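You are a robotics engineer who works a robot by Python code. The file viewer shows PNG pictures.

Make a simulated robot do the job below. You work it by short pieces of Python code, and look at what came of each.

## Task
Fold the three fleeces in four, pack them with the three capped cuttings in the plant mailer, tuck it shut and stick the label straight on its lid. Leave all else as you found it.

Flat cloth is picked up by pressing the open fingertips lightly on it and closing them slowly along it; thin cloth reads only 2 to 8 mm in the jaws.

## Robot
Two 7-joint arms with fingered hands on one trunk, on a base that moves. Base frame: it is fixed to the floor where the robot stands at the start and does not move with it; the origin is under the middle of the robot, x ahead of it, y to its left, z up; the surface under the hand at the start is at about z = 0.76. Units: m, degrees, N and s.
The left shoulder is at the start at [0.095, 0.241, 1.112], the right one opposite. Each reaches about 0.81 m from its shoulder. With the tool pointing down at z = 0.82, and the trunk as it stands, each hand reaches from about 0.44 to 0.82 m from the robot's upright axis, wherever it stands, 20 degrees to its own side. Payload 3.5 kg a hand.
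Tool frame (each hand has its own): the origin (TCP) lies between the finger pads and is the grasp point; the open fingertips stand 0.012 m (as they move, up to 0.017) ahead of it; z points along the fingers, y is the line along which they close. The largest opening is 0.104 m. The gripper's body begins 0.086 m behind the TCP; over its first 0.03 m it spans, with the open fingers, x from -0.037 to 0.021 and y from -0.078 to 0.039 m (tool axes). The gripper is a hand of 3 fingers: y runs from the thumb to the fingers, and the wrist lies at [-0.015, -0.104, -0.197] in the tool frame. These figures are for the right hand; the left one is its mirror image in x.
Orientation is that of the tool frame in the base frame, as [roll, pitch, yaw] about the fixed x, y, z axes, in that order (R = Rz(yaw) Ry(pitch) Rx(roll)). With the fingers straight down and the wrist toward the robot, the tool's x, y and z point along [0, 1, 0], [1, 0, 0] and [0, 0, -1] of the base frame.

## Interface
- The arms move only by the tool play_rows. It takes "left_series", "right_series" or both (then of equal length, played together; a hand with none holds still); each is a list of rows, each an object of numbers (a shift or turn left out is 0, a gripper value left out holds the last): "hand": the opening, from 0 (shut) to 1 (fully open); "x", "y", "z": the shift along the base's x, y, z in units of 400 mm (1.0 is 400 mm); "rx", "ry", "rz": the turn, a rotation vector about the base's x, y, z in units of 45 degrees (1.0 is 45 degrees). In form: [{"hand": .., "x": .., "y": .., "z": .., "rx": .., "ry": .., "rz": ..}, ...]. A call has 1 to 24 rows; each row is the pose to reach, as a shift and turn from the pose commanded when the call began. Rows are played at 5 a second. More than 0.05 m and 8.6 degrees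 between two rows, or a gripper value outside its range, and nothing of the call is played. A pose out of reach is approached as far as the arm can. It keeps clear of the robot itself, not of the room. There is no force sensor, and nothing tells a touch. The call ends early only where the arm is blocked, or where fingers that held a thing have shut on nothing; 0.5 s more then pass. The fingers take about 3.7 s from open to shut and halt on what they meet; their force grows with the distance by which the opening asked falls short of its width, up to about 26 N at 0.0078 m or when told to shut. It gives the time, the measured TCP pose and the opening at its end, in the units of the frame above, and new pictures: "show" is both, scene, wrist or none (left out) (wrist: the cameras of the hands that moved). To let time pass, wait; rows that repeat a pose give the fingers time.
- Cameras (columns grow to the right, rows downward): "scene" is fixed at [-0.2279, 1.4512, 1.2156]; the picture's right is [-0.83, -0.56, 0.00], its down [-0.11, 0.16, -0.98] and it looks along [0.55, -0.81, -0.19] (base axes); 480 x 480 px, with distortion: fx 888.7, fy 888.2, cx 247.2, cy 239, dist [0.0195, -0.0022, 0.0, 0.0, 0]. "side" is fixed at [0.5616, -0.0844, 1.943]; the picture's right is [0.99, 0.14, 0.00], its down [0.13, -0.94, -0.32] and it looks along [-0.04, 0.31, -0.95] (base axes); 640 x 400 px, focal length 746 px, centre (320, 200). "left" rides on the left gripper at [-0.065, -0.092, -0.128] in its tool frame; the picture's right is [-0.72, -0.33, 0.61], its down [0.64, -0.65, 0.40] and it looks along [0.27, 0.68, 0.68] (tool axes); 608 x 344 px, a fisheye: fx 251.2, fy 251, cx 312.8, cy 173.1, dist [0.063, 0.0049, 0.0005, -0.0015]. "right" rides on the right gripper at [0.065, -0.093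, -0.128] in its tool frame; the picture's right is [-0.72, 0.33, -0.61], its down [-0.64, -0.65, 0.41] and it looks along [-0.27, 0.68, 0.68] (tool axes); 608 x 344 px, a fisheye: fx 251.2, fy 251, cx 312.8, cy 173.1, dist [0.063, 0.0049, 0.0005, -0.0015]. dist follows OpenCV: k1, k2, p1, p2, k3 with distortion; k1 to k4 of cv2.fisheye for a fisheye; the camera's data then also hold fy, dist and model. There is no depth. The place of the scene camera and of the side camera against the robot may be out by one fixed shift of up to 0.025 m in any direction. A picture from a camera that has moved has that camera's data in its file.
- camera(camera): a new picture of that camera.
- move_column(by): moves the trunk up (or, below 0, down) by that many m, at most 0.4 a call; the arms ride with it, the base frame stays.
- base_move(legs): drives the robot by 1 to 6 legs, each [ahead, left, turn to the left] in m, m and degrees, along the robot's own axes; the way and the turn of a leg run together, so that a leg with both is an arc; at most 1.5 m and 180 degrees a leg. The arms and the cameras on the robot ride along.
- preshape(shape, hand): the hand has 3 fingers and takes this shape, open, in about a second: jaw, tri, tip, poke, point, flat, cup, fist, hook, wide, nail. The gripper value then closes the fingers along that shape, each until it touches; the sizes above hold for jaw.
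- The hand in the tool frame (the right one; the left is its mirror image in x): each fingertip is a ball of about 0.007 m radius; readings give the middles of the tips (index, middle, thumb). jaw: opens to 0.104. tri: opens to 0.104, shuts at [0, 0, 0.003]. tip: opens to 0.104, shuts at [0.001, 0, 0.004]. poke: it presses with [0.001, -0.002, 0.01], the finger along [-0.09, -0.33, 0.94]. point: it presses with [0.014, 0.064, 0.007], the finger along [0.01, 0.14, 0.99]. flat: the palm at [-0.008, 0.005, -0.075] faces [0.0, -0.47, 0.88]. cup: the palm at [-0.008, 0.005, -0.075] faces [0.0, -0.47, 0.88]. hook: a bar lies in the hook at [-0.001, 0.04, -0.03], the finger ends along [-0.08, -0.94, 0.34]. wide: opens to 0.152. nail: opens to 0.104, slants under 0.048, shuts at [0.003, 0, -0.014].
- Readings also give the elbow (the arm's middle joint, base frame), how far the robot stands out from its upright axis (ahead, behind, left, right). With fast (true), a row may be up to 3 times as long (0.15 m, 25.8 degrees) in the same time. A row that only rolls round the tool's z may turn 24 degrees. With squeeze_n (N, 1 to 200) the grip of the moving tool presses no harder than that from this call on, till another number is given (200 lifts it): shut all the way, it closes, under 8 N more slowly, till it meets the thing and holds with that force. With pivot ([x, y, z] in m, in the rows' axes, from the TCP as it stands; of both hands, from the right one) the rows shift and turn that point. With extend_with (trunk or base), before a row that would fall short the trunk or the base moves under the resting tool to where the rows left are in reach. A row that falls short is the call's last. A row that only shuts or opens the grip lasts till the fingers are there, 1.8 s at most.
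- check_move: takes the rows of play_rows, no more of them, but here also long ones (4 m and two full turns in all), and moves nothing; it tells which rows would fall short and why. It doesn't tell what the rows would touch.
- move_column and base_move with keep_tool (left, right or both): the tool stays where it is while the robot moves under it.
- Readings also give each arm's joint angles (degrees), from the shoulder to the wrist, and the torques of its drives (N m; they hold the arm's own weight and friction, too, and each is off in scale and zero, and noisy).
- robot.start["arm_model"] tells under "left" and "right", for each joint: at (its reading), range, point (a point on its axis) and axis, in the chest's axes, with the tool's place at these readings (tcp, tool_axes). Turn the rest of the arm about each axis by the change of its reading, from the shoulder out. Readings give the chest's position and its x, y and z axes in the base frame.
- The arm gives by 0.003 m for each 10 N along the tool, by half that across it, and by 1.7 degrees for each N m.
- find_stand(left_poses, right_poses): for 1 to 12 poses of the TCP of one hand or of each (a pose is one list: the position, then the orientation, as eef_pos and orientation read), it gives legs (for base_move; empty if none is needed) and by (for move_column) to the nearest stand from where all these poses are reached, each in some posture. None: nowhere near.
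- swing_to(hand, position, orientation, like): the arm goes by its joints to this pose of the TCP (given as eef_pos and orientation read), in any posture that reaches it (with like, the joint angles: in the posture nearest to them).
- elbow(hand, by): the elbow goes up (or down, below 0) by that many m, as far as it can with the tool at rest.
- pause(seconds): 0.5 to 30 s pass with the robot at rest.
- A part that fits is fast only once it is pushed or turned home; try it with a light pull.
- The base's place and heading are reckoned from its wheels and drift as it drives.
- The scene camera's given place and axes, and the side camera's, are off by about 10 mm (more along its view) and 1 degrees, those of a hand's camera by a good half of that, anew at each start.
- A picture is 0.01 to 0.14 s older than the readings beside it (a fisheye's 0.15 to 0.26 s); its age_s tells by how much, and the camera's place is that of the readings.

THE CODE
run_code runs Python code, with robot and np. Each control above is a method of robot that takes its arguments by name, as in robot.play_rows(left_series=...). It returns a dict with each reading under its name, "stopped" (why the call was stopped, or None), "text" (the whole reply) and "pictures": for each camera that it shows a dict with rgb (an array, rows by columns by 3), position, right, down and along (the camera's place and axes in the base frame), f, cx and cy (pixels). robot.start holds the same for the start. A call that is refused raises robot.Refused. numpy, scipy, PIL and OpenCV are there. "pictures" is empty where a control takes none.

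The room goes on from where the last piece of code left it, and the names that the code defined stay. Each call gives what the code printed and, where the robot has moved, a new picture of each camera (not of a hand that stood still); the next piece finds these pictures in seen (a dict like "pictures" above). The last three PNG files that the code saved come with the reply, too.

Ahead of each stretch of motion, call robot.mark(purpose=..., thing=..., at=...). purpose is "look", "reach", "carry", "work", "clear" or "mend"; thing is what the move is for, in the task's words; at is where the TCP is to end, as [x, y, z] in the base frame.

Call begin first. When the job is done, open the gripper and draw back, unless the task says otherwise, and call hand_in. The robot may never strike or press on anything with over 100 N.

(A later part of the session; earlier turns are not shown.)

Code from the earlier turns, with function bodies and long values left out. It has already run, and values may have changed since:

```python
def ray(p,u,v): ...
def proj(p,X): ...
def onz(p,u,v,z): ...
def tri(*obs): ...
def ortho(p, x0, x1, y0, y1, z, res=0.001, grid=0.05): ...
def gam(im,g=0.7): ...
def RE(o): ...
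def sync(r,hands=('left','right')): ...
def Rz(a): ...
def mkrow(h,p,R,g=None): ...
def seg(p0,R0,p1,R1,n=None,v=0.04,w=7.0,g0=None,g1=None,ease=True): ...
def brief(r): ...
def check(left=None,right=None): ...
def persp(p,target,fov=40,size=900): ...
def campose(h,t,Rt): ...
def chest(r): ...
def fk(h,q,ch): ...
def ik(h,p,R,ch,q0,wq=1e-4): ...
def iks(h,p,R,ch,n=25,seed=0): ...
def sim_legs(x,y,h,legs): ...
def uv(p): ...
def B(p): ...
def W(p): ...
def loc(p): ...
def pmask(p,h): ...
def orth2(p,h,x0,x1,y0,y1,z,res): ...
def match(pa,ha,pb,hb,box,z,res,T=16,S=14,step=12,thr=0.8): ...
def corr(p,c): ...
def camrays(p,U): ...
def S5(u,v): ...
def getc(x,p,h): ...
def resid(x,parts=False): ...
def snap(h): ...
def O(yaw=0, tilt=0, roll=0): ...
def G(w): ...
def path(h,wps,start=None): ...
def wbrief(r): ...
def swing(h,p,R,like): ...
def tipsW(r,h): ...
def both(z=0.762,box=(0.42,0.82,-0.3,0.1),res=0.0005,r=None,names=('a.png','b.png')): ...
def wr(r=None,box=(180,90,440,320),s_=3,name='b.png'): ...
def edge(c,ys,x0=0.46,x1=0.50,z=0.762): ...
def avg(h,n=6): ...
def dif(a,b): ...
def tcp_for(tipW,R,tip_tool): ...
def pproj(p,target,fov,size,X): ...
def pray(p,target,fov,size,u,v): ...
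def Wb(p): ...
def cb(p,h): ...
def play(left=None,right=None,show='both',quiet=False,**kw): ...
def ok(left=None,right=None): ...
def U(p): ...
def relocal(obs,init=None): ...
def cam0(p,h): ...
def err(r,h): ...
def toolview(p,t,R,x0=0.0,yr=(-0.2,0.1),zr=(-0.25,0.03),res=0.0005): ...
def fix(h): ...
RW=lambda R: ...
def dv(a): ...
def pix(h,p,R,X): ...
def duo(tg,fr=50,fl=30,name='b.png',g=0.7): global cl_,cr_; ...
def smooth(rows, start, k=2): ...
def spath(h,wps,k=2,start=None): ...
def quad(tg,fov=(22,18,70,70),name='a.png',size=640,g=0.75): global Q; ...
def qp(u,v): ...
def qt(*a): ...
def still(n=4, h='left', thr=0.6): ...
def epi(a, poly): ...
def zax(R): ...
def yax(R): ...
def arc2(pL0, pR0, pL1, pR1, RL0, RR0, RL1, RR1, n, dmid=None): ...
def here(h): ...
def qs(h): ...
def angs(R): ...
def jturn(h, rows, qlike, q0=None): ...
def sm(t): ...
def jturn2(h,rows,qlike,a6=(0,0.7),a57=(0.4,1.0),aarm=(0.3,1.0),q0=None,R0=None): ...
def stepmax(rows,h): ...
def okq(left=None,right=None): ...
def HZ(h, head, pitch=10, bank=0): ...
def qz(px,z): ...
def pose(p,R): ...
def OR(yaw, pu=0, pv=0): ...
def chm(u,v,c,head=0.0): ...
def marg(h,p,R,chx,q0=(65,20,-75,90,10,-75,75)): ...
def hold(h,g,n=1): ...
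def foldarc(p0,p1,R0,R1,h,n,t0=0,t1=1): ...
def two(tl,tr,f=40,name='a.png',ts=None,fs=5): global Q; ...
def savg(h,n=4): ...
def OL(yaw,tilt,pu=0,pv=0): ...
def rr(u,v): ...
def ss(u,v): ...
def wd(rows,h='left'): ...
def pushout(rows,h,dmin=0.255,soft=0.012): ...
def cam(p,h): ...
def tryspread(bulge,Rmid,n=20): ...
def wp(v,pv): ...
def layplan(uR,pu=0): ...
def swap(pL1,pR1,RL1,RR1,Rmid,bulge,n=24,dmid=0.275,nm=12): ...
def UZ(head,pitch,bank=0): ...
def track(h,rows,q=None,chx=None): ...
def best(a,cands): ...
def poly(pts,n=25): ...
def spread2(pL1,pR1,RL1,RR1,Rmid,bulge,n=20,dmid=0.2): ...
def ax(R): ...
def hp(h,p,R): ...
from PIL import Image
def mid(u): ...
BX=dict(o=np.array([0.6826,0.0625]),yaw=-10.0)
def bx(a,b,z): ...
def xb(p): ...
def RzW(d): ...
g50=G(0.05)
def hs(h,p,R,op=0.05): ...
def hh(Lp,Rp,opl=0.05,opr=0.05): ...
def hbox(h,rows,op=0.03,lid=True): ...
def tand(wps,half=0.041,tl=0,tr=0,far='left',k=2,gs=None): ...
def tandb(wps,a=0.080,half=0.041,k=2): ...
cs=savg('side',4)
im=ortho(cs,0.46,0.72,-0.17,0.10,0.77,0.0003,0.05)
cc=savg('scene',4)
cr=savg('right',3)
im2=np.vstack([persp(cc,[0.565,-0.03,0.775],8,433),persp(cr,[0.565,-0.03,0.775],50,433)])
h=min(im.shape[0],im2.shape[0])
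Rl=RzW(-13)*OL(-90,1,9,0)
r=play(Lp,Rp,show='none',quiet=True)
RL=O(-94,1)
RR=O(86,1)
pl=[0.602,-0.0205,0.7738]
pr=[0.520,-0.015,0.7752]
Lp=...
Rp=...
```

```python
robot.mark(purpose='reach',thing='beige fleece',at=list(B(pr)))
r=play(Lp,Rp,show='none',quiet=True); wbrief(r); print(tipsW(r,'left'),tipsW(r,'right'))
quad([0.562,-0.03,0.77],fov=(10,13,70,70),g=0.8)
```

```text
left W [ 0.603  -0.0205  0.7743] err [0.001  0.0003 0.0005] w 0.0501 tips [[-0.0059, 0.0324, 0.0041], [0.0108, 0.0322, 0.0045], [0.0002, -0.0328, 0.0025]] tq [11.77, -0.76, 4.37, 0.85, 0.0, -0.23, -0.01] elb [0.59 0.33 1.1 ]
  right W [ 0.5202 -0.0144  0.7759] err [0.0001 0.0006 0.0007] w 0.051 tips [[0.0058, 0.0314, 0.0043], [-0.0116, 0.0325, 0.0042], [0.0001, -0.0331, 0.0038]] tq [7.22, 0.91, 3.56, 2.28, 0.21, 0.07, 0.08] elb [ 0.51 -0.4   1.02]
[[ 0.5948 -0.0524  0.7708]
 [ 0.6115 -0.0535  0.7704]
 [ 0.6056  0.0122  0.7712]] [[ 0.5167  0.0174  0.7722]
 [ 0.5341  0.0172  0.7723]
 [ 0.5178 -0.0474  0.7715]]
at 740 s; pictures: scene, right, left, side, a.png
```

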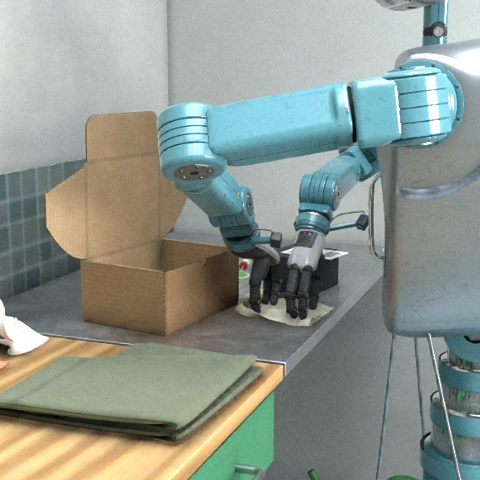

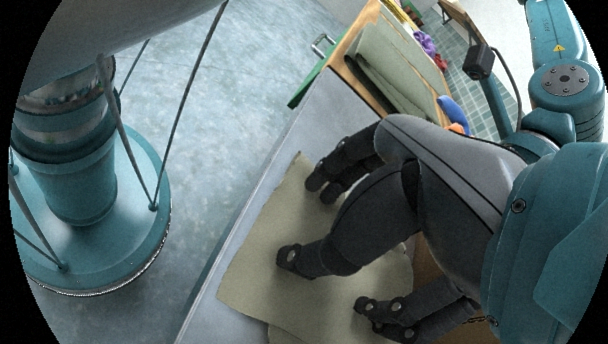

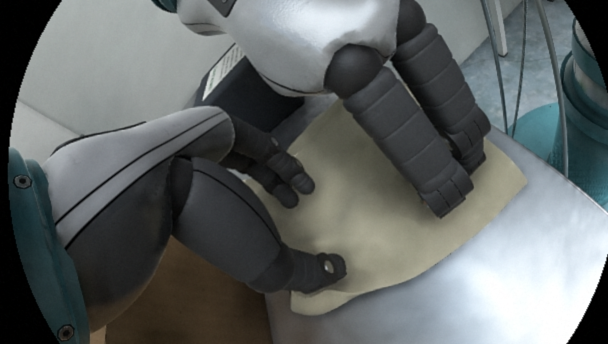

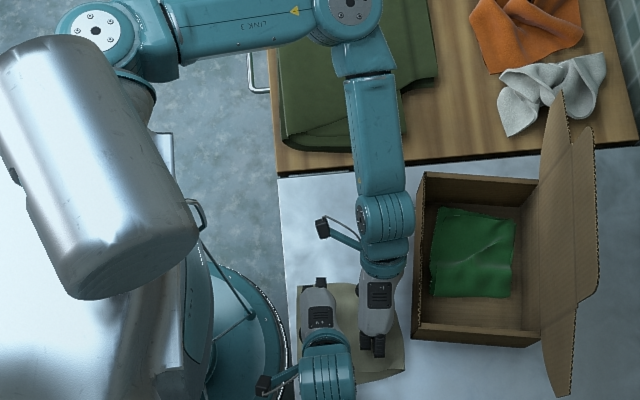

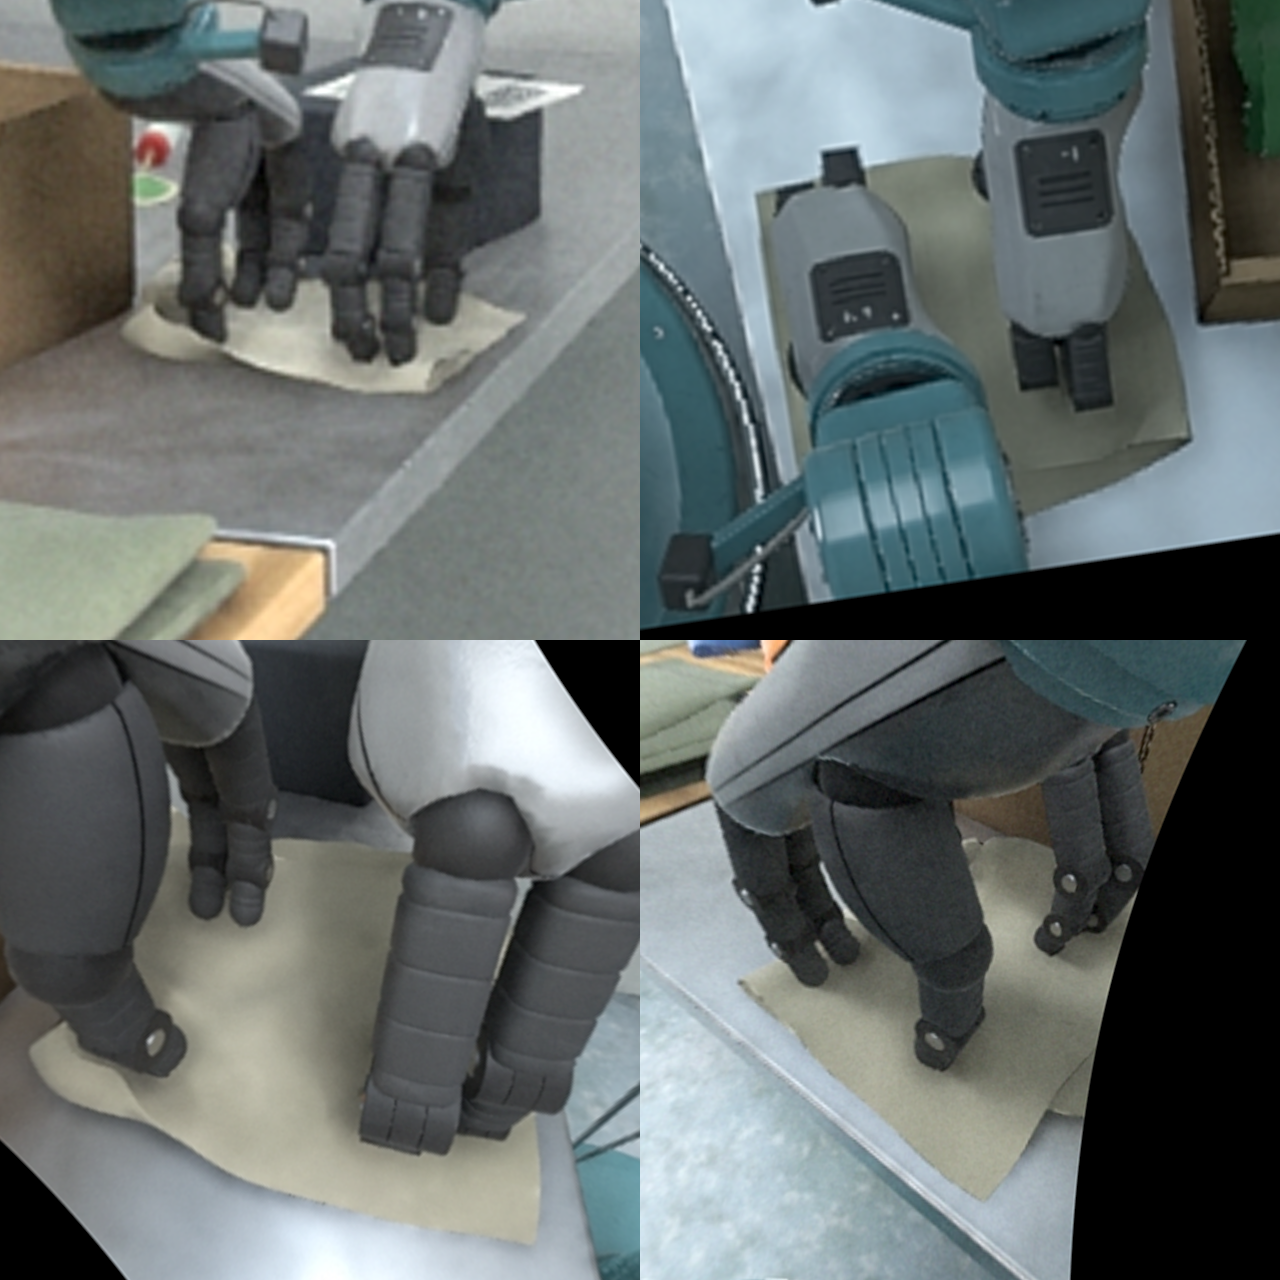

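```python
pl2=[0.602,-0.0205,0.773]; pr2=[0.520,-0.015,0.7744]
Lp=path('left',[dict(p=pl2,R=RL,n=1,g0=g50,g1=g50),dict(p=pl2,R=RL,n=10,g0=g50,g1=G(0.018)),dict(p=[0.602,-0.0205,0.7738],R=RL,n=3,g0=0.0,g1=0.0)])
Rp=path('right',[dict(p=pr2,R=RR,n=1,g0=g50,g1=g50),dict(p=pr2,R=RR,n=10,g0=g50,g1=G(0.018)),dict(p=[0.520,-0.015,0.775],R=RR,n=3,g0=0.0,g1=0.0)])
robot.mark(purpose='work',thing='beige fleece',at=list(B(pr2)))
r=play(Lp,Rp,show='none',quiet=True,squeeze_n=15); wbrief(r)
quad([0.562,-0.03,0.77],fov=(10,13,70,70),g=0.9)
```

```text
left W [ 0.6026 -0.0207  0.7736] err [ 0.0006 -0.     -0.0002] w 0.0155 tips [[-0.0067, 0.012, 0.0028], [0.0111, 0.0131, 0.002], [-0.0004, -0.0058, -0.0003]] tq [12.71, -0.27, 4.43, 0.6, -0.06, -0.21, -0.01] elb [0.59 0.33 1.1 ]
  right W [ 0.5205 -0.0144  0.7745] err [ 0.0003  0.0007 -0.0005] w 0.0122 tips [[0.0059, 0.0107, 0.0031], [-0.0112, 0.0116, 0.0035], [0.0003, -0.0061, 0.001]] tq [7.27, 1.52, 3.47, 3.01, 0.33, -0.06, 0.02] elb [ 0.5  -0.4   1.02]
at 744 s; pictures: scene, right, left, side, a.png
```

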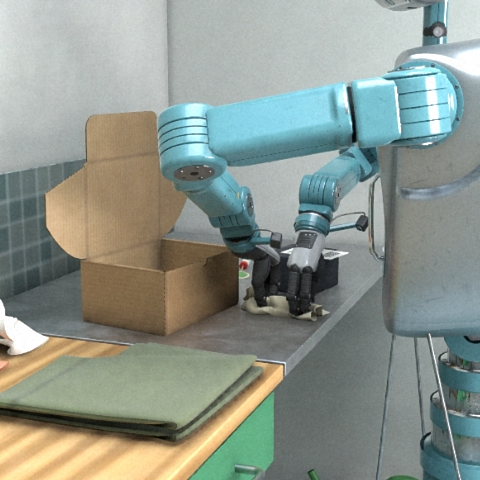

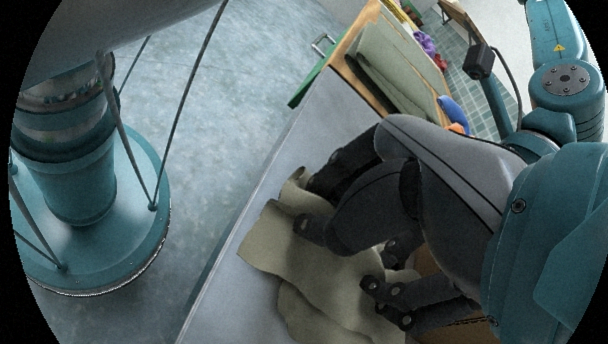

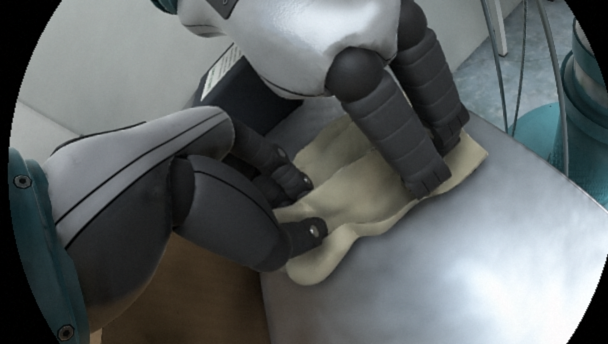

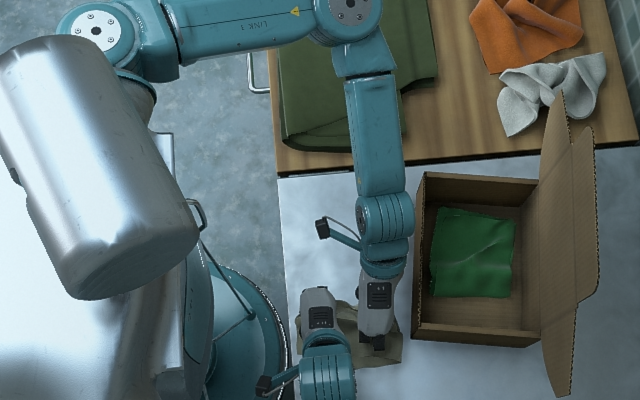

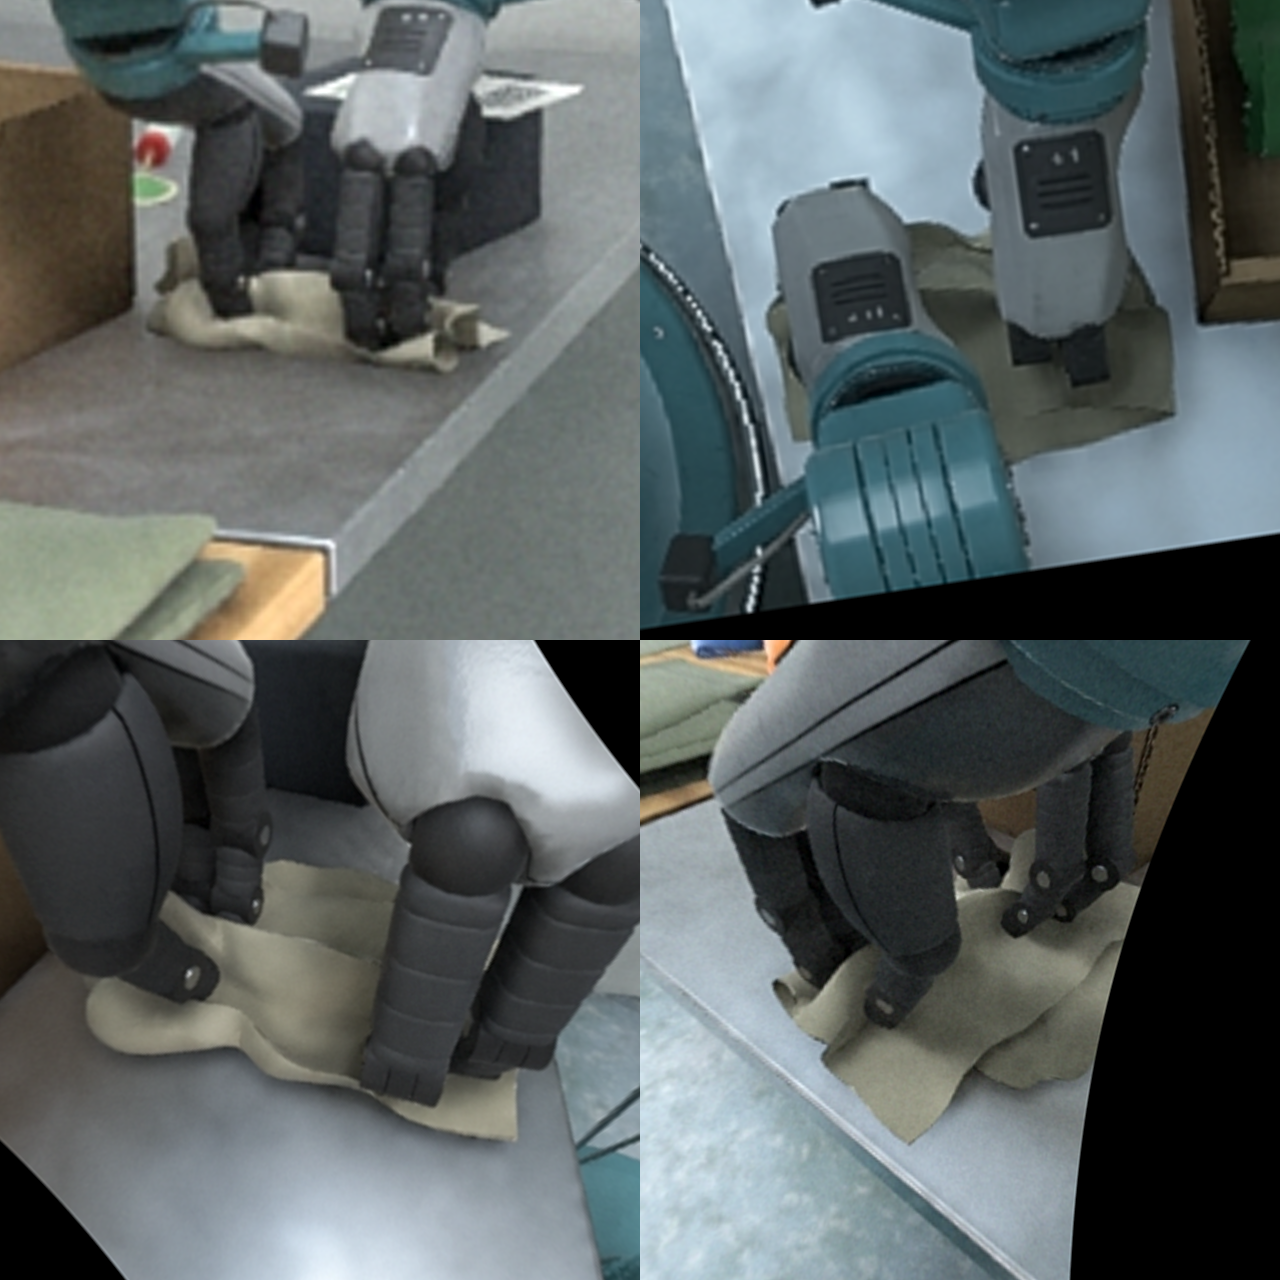

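```python
Lp,Rp=tand([([0.561,-0.0185,0.80],-4,3),([0.561,-0.02,0.835],-4,3)],tl=1,tr=1)
robot.mark(purpose='carry',thing='beige fleece',at=list(Rp[-1][0]))
r=play(Lp,Rp,show='none',quiet=True); wbrief(r)
quad([0.562,-0.03,0.80],fov=(10,13,70,70),g=0.9)
```

```text
left W [ 0.6029 -0.0218  0.8343] err [ 0.0007  0.0013 -0.0007] w 0.0112 tips [[-0.0062, 0.0104, 0.0031], [0.0118, 0.0125, 0.0031], [-0.0011, -0.0058, 0.0012]] tq [13.36, -0.2, 6.02, -0.09, 0.08, -0.54, -0.02] elb [0.59 0.34 1.14]
  right W [ 0.5202 -0.0177  0.8341] err [ 0.0002 -0.0005 -0.0009] w 0.0112 tips [[0.0049, 0.0113, 0.0025], [-0.0111, 0.0112, 0.0025], [0.0006, -0.0069, 0.0011]] tq [8.1, -0.01, 4.7, 3.08, 0.3, 0.57, 0.03] elb [ 0.52 -0.41  1.05]
at 746 s; pictures: scene, right, left, side, a.png
```

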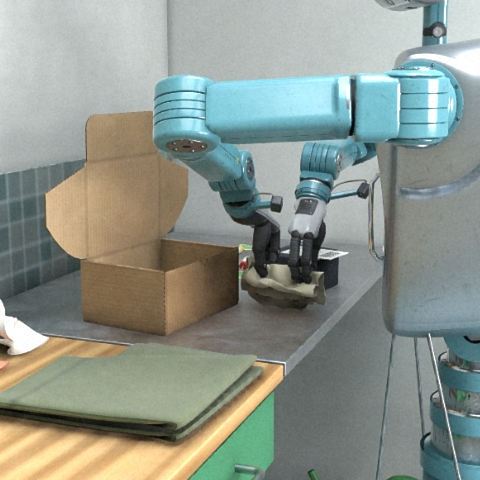

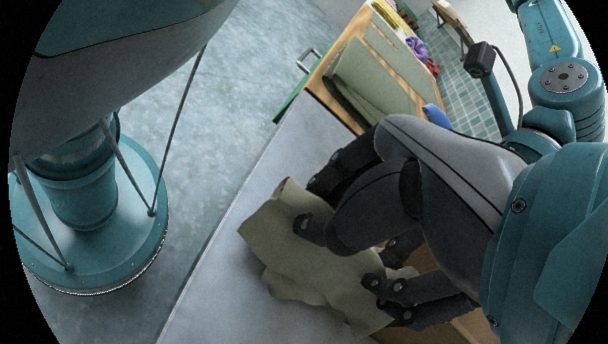

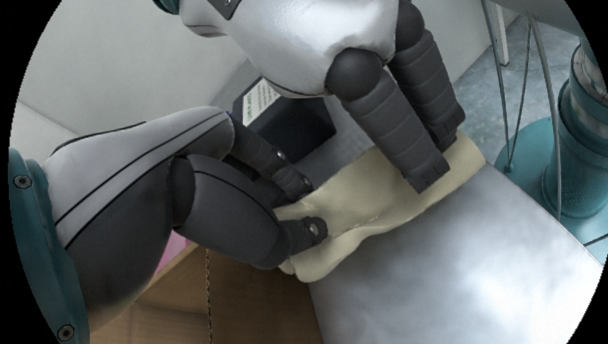

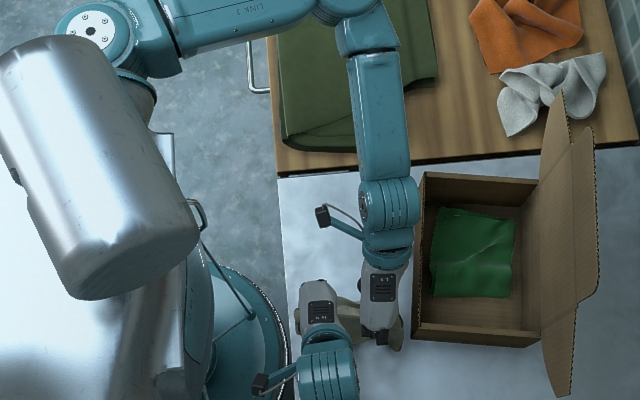

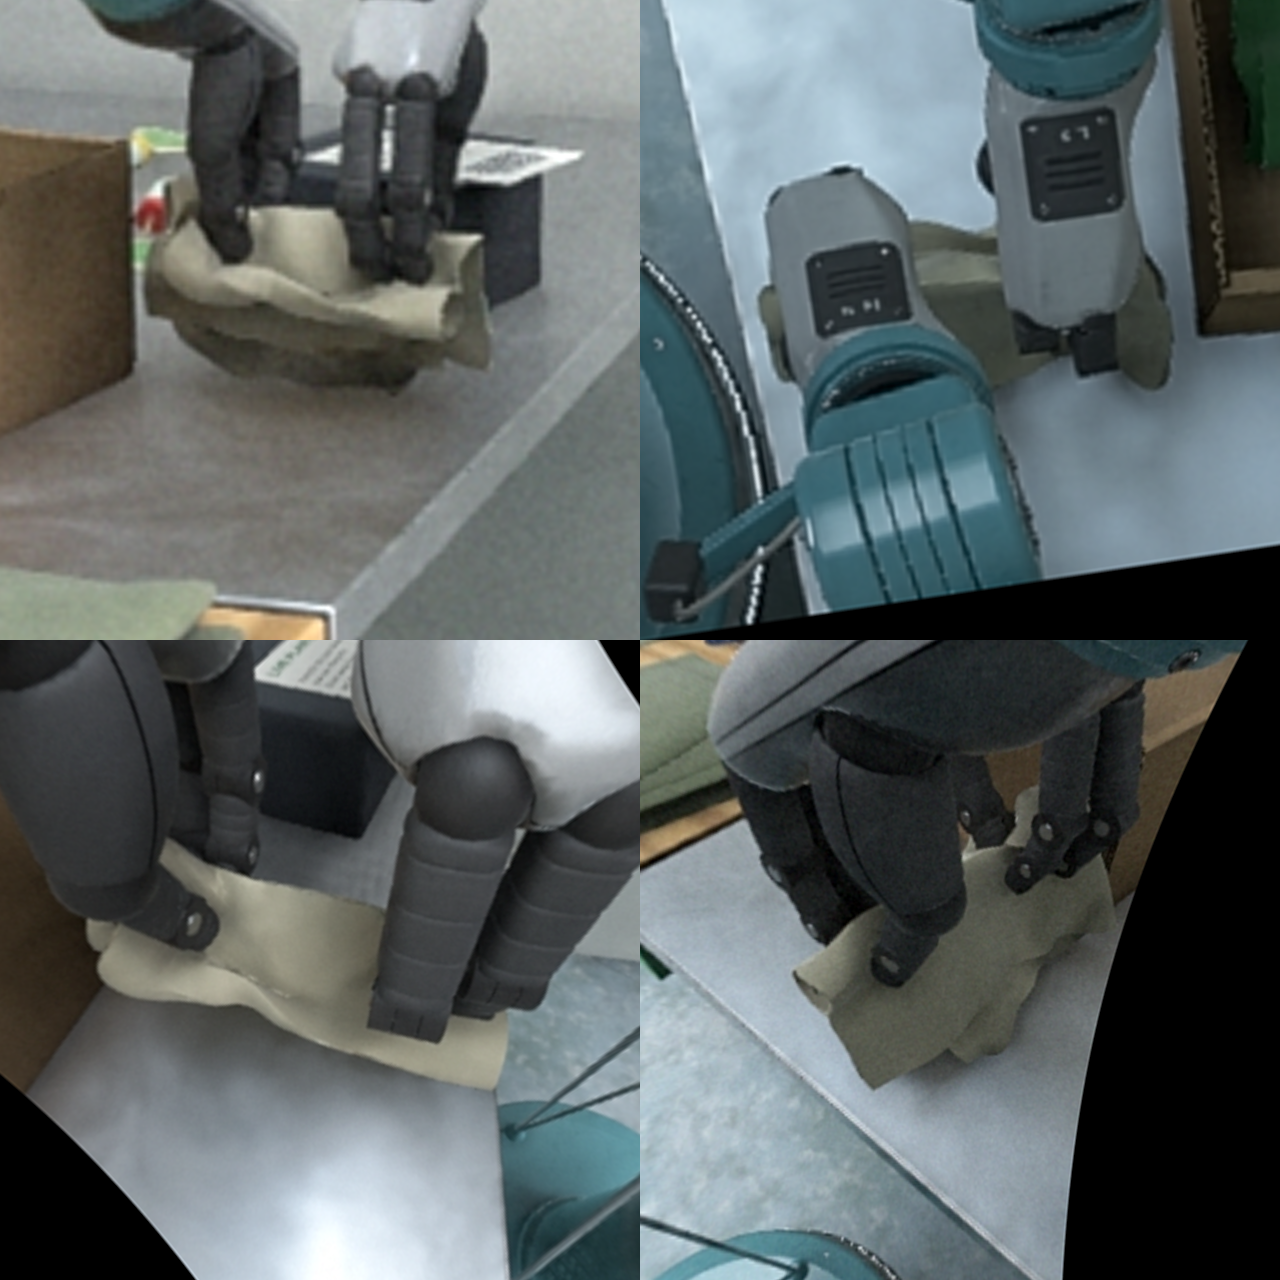

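```python
L1,R1=tand([([0.565,-0.015,0.90],-5,4),([0.62,0.0,0.965],-7,4),([0.70,0.02,0.98],-9,4)],tl=1,tr=1)
def tb(b,z,ll,lr,a): return dict(p=bx(a+0.041,b,z),R=RzW(BX['yaw'])*OL(-90,1,ll,0)),dict(p=bx(a-0.041,b,z),R=RzW(BX['yaw'])*OL(90,1,lr,0))
def tw(c,yaw): 
    t=np.radians(yaw); d=np.array([np.cos(t),np.sin(t),0])*0.041
    return dict(p=list(np.array(c)+d),R=O(-90+yaw,1)),dict(p=list(np.array(c)-d),R=O(90+yaw,1))
def tseq(ws,k=2):
    Lw=[];Rw=[]
    for w in ws:
        a,b=dict(w[0][0]),dict(w[0][1]); a['n']=b['n']=w[1]
        if len(w)>2: a.update(g0=w[2],g1=w[3]); b.update(g0=w[2],g1=w[3])
        Lw.append(a);Rw.append(b)
    return spath('left',Lw,k),spath('right',Rw,k)
Lp,Rp=tseq([(tw([0.565,-0.015,0.90],-5),4),(tw([0.615,-0.003,0.965],-7),4),(tb(-0.03,0.975,7,3,0.03),5),(tb(-0.032,0.955,11,5,0.085),5)])
print(okq(Lp,Rp),hh(Lp,Rp,0.01,0.01).min(),hbox('left',Lp,0.01),np.round(max(wd(Lp,'left')),3))
robot.mark(purpose='carry',thing='beige fleece',at=list(Rp[-1][0]))
r=play(Lp,Rp,show='none',quiet=True); wbrief(r)
quad(bx(0.085,-0.03,0.91),fov=(11,15,80,80),g=0.8)
```

```text
(True, '') 0.015 [0.035 0.035 0.04  0.044 0.048 0.056 0.067 0.078 0.084 0.088 0.091 0.078
 0.066 0.055 0.046 0.037 0.026 0.016] 0.521
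  left W [0.8014 0.0094 0.9535] err [ 0.0002  0.0004 -0.0015] w 0.011 tips [[-0.0062, 0.0104, 0.0031], [0.0118, 0.0125, 0.0031], [-0.0011, -0.0058, 0.0012]] tq [16.88, 0.0, 5.42, 0.21, 0.2, -0.57, 0.05] elb [0.6  0.31 1.15]
  right W [0.7207 0.0236 0.9534] err [ 0.0003  0.0003 -0.0016] w 0.0112 tips [[0.0049, 0.0113, 0.0025], [-0.0111, 0.0112, 0.0025], [0.0006, -0.0069, 0.0011]] tq [12.69, -0.48, 6.56, 1.18, 0.34, 0.49, 0.04] elb [ 0.58 -0.33  1.12]
at 750 s; pictures: scene, right, left, side, a.png
```

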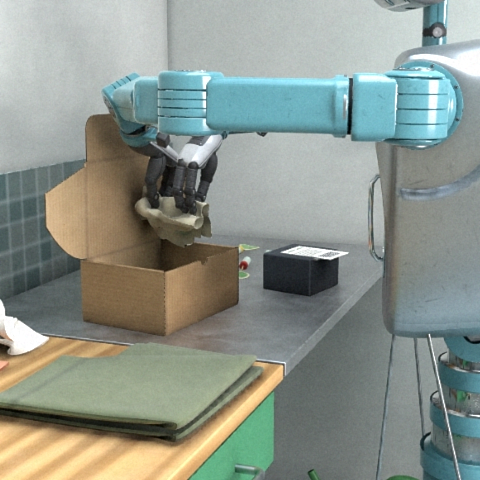

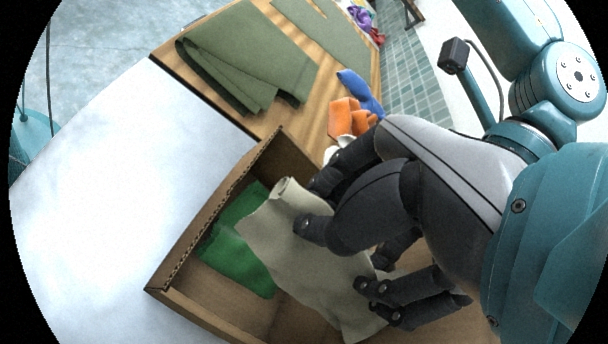

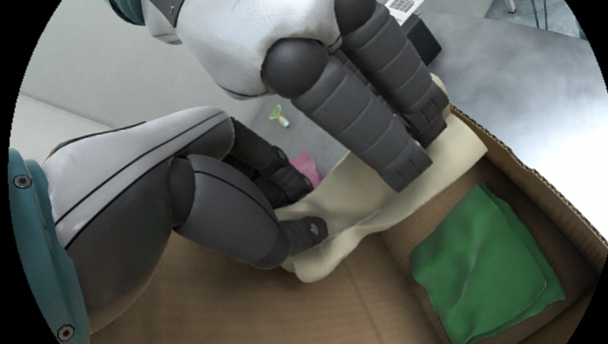

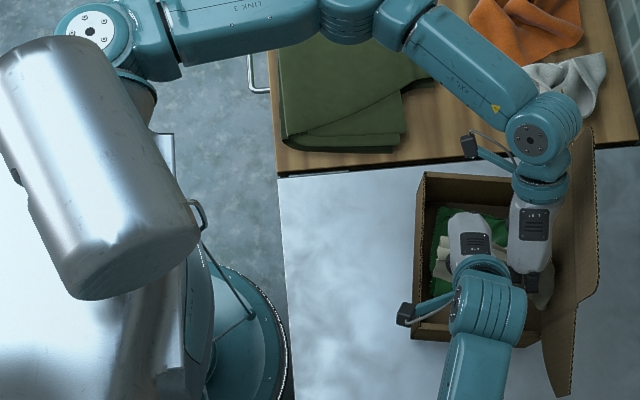

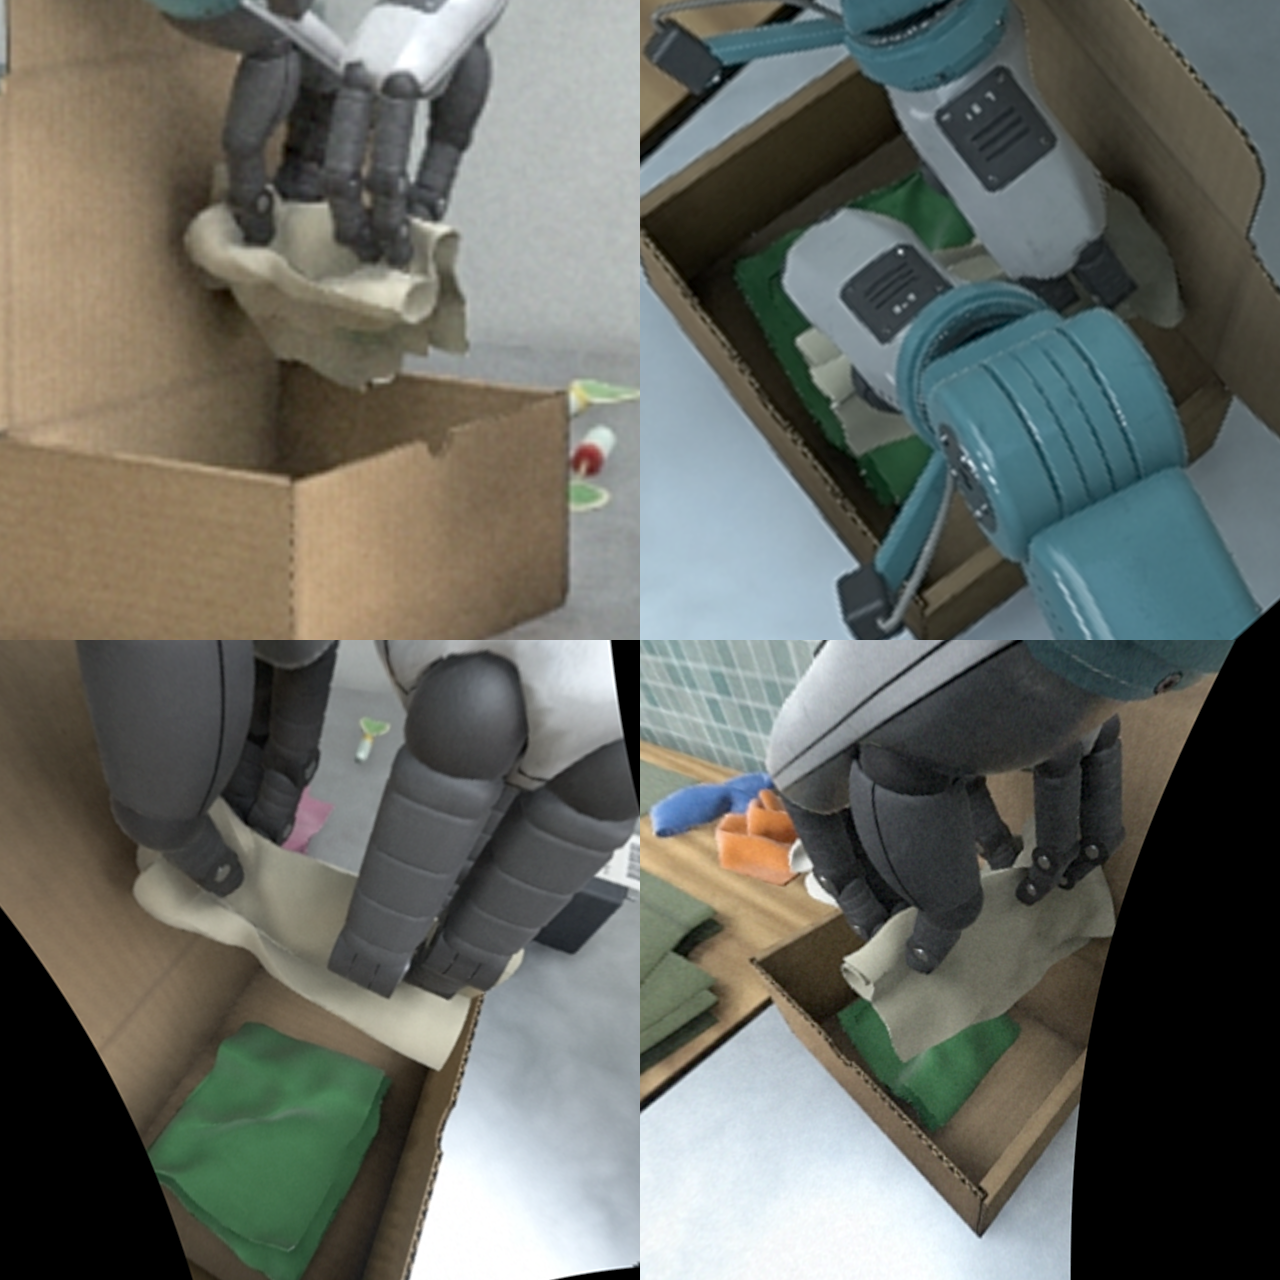

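```python
for n,px in dict(T1=((468,352),(905,1062),(860,457)),sp=((408,320),(440,1070)),low=((365,388),(975,1030))).items():
    p,e=qt(*px); print(n,xb(p).round(3),e)
Lp,Rp=tseq([(tb(-0.036,0.90,11,5,0.085),4),(tb(-0.042,0.852,11,5,0.085),4),(tb(-0.02,0.838,11,5,0.084),3),(tb(0.004,0.814,10,4,0.083),3),(tb(0.02,0.788,10,4,0.083),4)])
print(okq(Lp,Rp),hh(Lp,Rp,0.01,0.01).min(),hbox('left',Lp,0.01),hbox('right',Rp,0.01),np.round(max(wd(Lp,'left')),3))
```

```text
T1 [ 0.015 -0.052  0.899] [0.0016, 0.0032, 0.0019]
sp [ 0.017 -0.     0.921] [0.003, 0.003]
low [ 0.074 -0.055  0.872] [0.0014, 0.0014]
(True, '') 0.015 [0.016 0.013 0.013 0.013 0.013 0.013 0.013 0.013 0.013 0.013 0.013 0.013
 0.012 0.011 0.011 0.011 0.011 0.007] [0.067 0.055 0.044 0.035 0.029 0.022 0.018 0.017 0.015 0.013 0.012 0.012
 0.012 0.012 0.012 0.012 0.012 0.012] 0.544
at 750 s; pictures: scene, side
```

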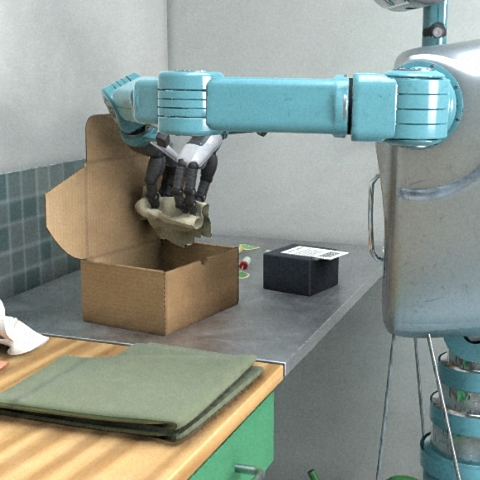

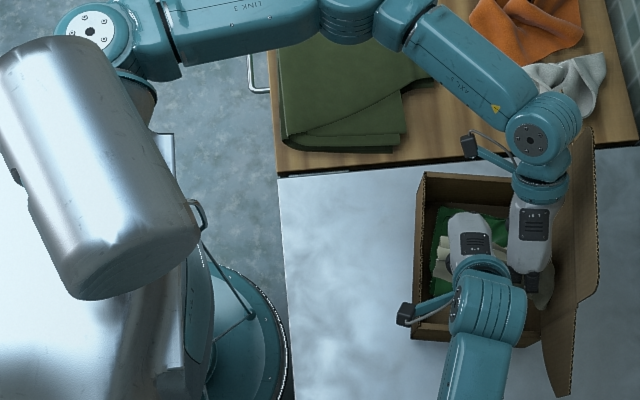

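```python
Lp,Rp=tseq([(tb(-0.038,0.90,10,4,0.082),4),(tb(-0.046,0.853,9,3,0.081),4),(tb(-0.026,0.838,9,3,0.081),3),(tb(-0.004,0.814,9,3,0.081),3),(tb(0.011,0.792,9,3,0.081),3),(tb(0.012,0.782,9,3,0.081),3)])
print(okq(Lp,Rp),hbox('left',Lp,0.01).min(),hbox('right',Rp,0.01).min())
robot.mark(purpose='carry',thing='beige fleece',at=list(Rp[-1][0]))
r=play(Lp,Rp,show='none',quiet=True); wbrief(r)
quad(bx(0.08,0.0,0.78),fov=(13,15,80,80),g=0.7)
```

```text
(True, '') 0.003 0.01
  left W [0.8054 0.0526 0.7852] err [ 0.0007 -0.0004  0.0032] w 0.011 tips [[-0.0062, 0.0104, 0.0031], [0.0107, 0.0111, 0.0028], [-0.0011, -0.0058, 0.0012]] tq [13.12, 0.82, 2.03, -0.31, -0.7, -0.15, -0.1] elb [0.58 0.31 1.06]
  right W [0.7254 0.0671 0.7848] err [0.0014 0.0001 0.0028] w 0.0114 tips [[0.0049, 0.0113, 0.0025], [-0.011, 0.0098, 0.002], [0.0006, -0.0069, 0.0011]] tq [8.67, -1.72, 3.52, 2.61, 0.72, -0.25, 0.14] elb [ 0.57 -0.28  1.03]
at 755 s; pictures: scene, right, left, side, a.png
```

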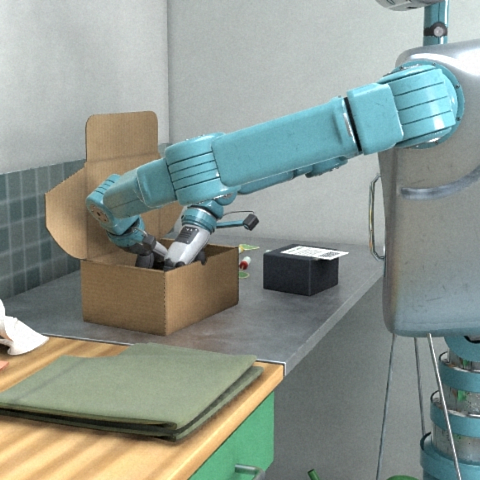

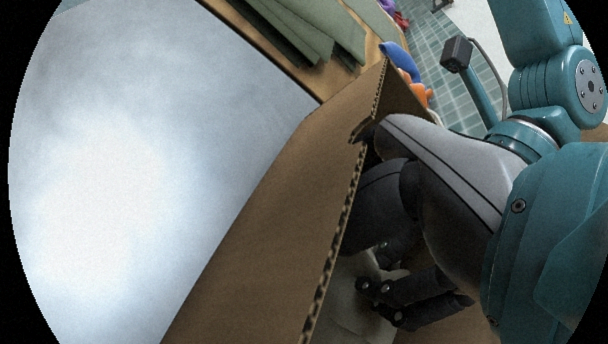

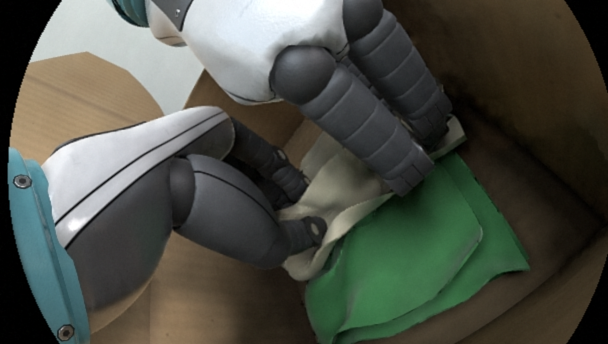

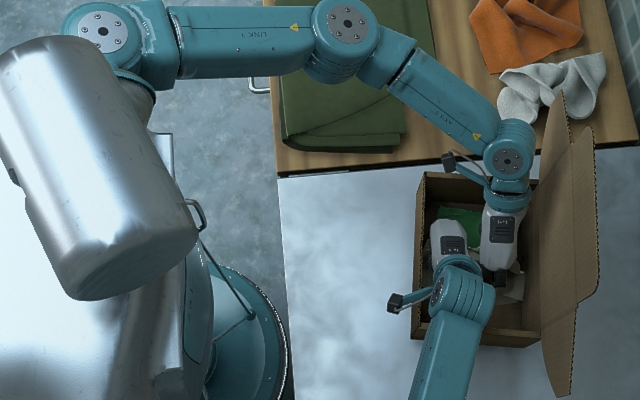

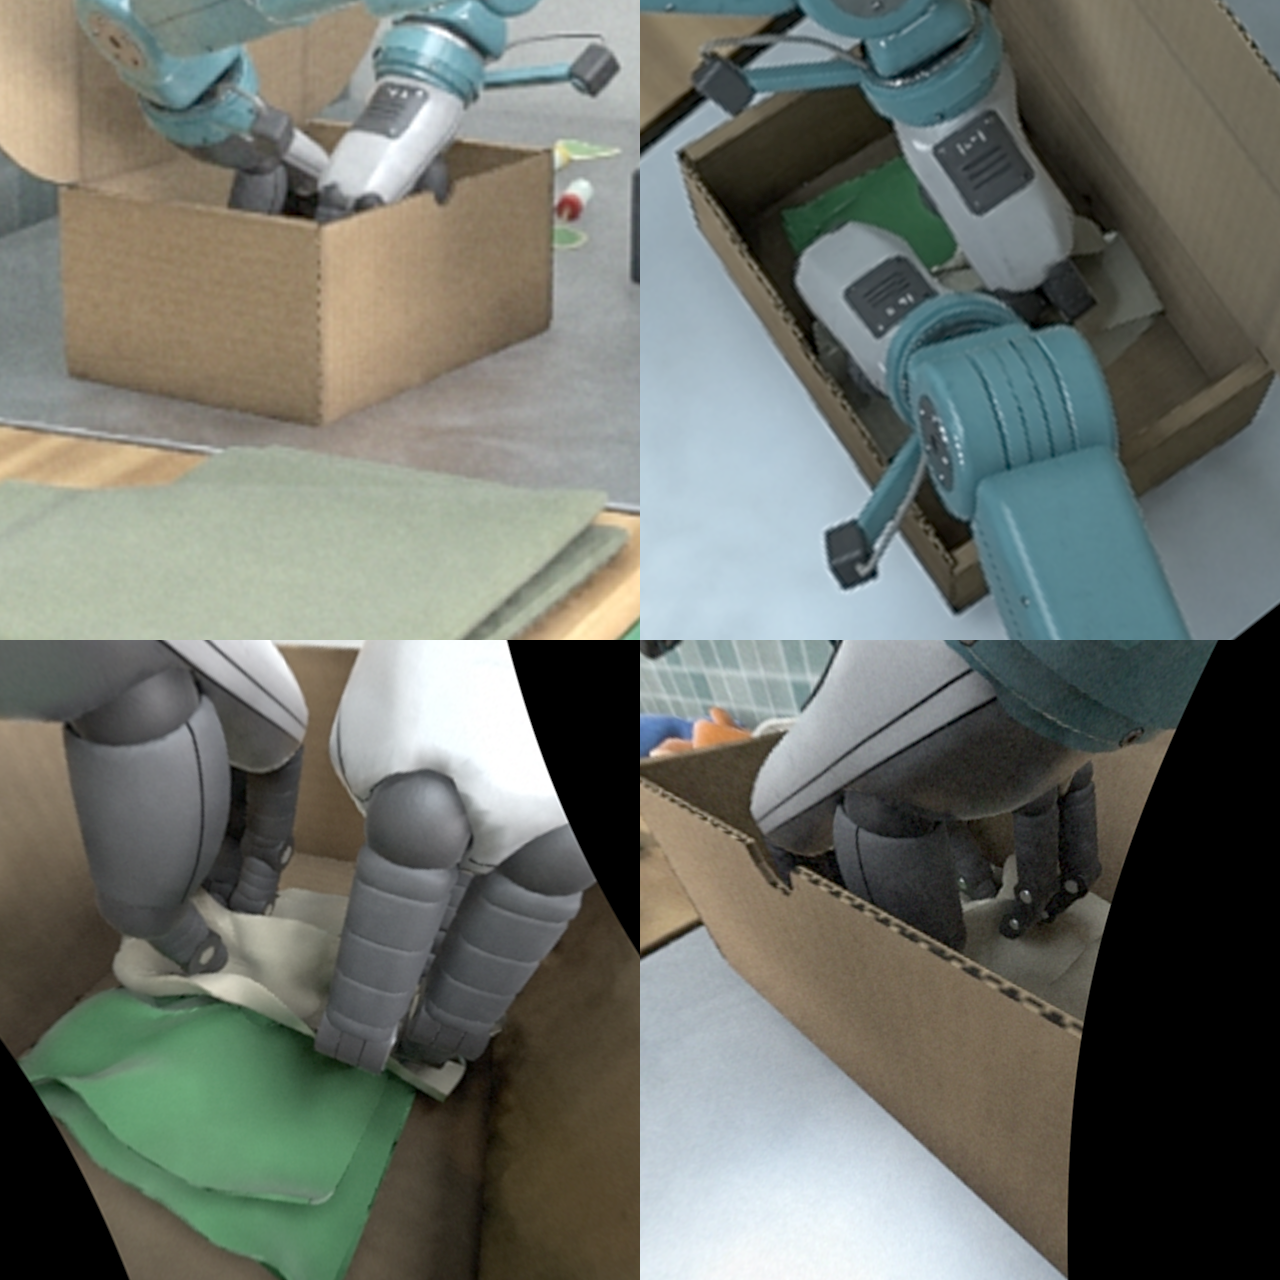

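```python
Lp,Rp=tseq([(tb(0.012,0.7846,9,3,0.081),2),(tb(0.012,0.7846,9,3,0.081),9,G(0.013),G(0.058)),(tb(0.010,0.815,9,3,0.081),3),(tb(0.005,0.90,9,3,0.08),4,G(0.058),G(0.05)),(tb(0.005,0.95,8,3,0.075),3)],k=1)
print(okq(Lp,Rp),hbox('left',Lp,0.058).min(),hbox('right',Rp,0.058).min())
robot.mark(purpose='clear',thing='beige fleece',at=list(Rp[-1][0]))
r=play(Lp,Rp,show='none',quiet=True); wbrief(r)
quad(bx(0.08,0.0,0.78),fov=(13,15,60,60),g=0.7)
```

```text
(True, '') 0.004 0.01
  left W [0.7986 0.0474 0.9489] err [ 0.0008  0.0003 -0.0011] w 0.0504 tips [[-0.0059, 0.0317, 0.0039], [0.0109, 0.0339, 0.004], [0.0, -0.0326, 0.0028]] tq [17.49, -0.17, 5.78, -0.23, 0.59, -0.2, 0.02] elb [0.59 0.34 1.15]
  right W [0.7172 0.0614 0.9493] err [ 0.0002 -0.     -0.0007] w 0.0504 tips [[0.0062, 0.0316, 0.0043], [-0.0108, 0.0335, 0.004], [-0.0002, -0.0332, 0.0028]] tq [12.32, -1.02, 6.88, 1.17, 0.24, 0.53, 0.06] elb [ 0.59 -0.3   1.11]
at 761 s; pictures: scene, right, left, side, a.png
```

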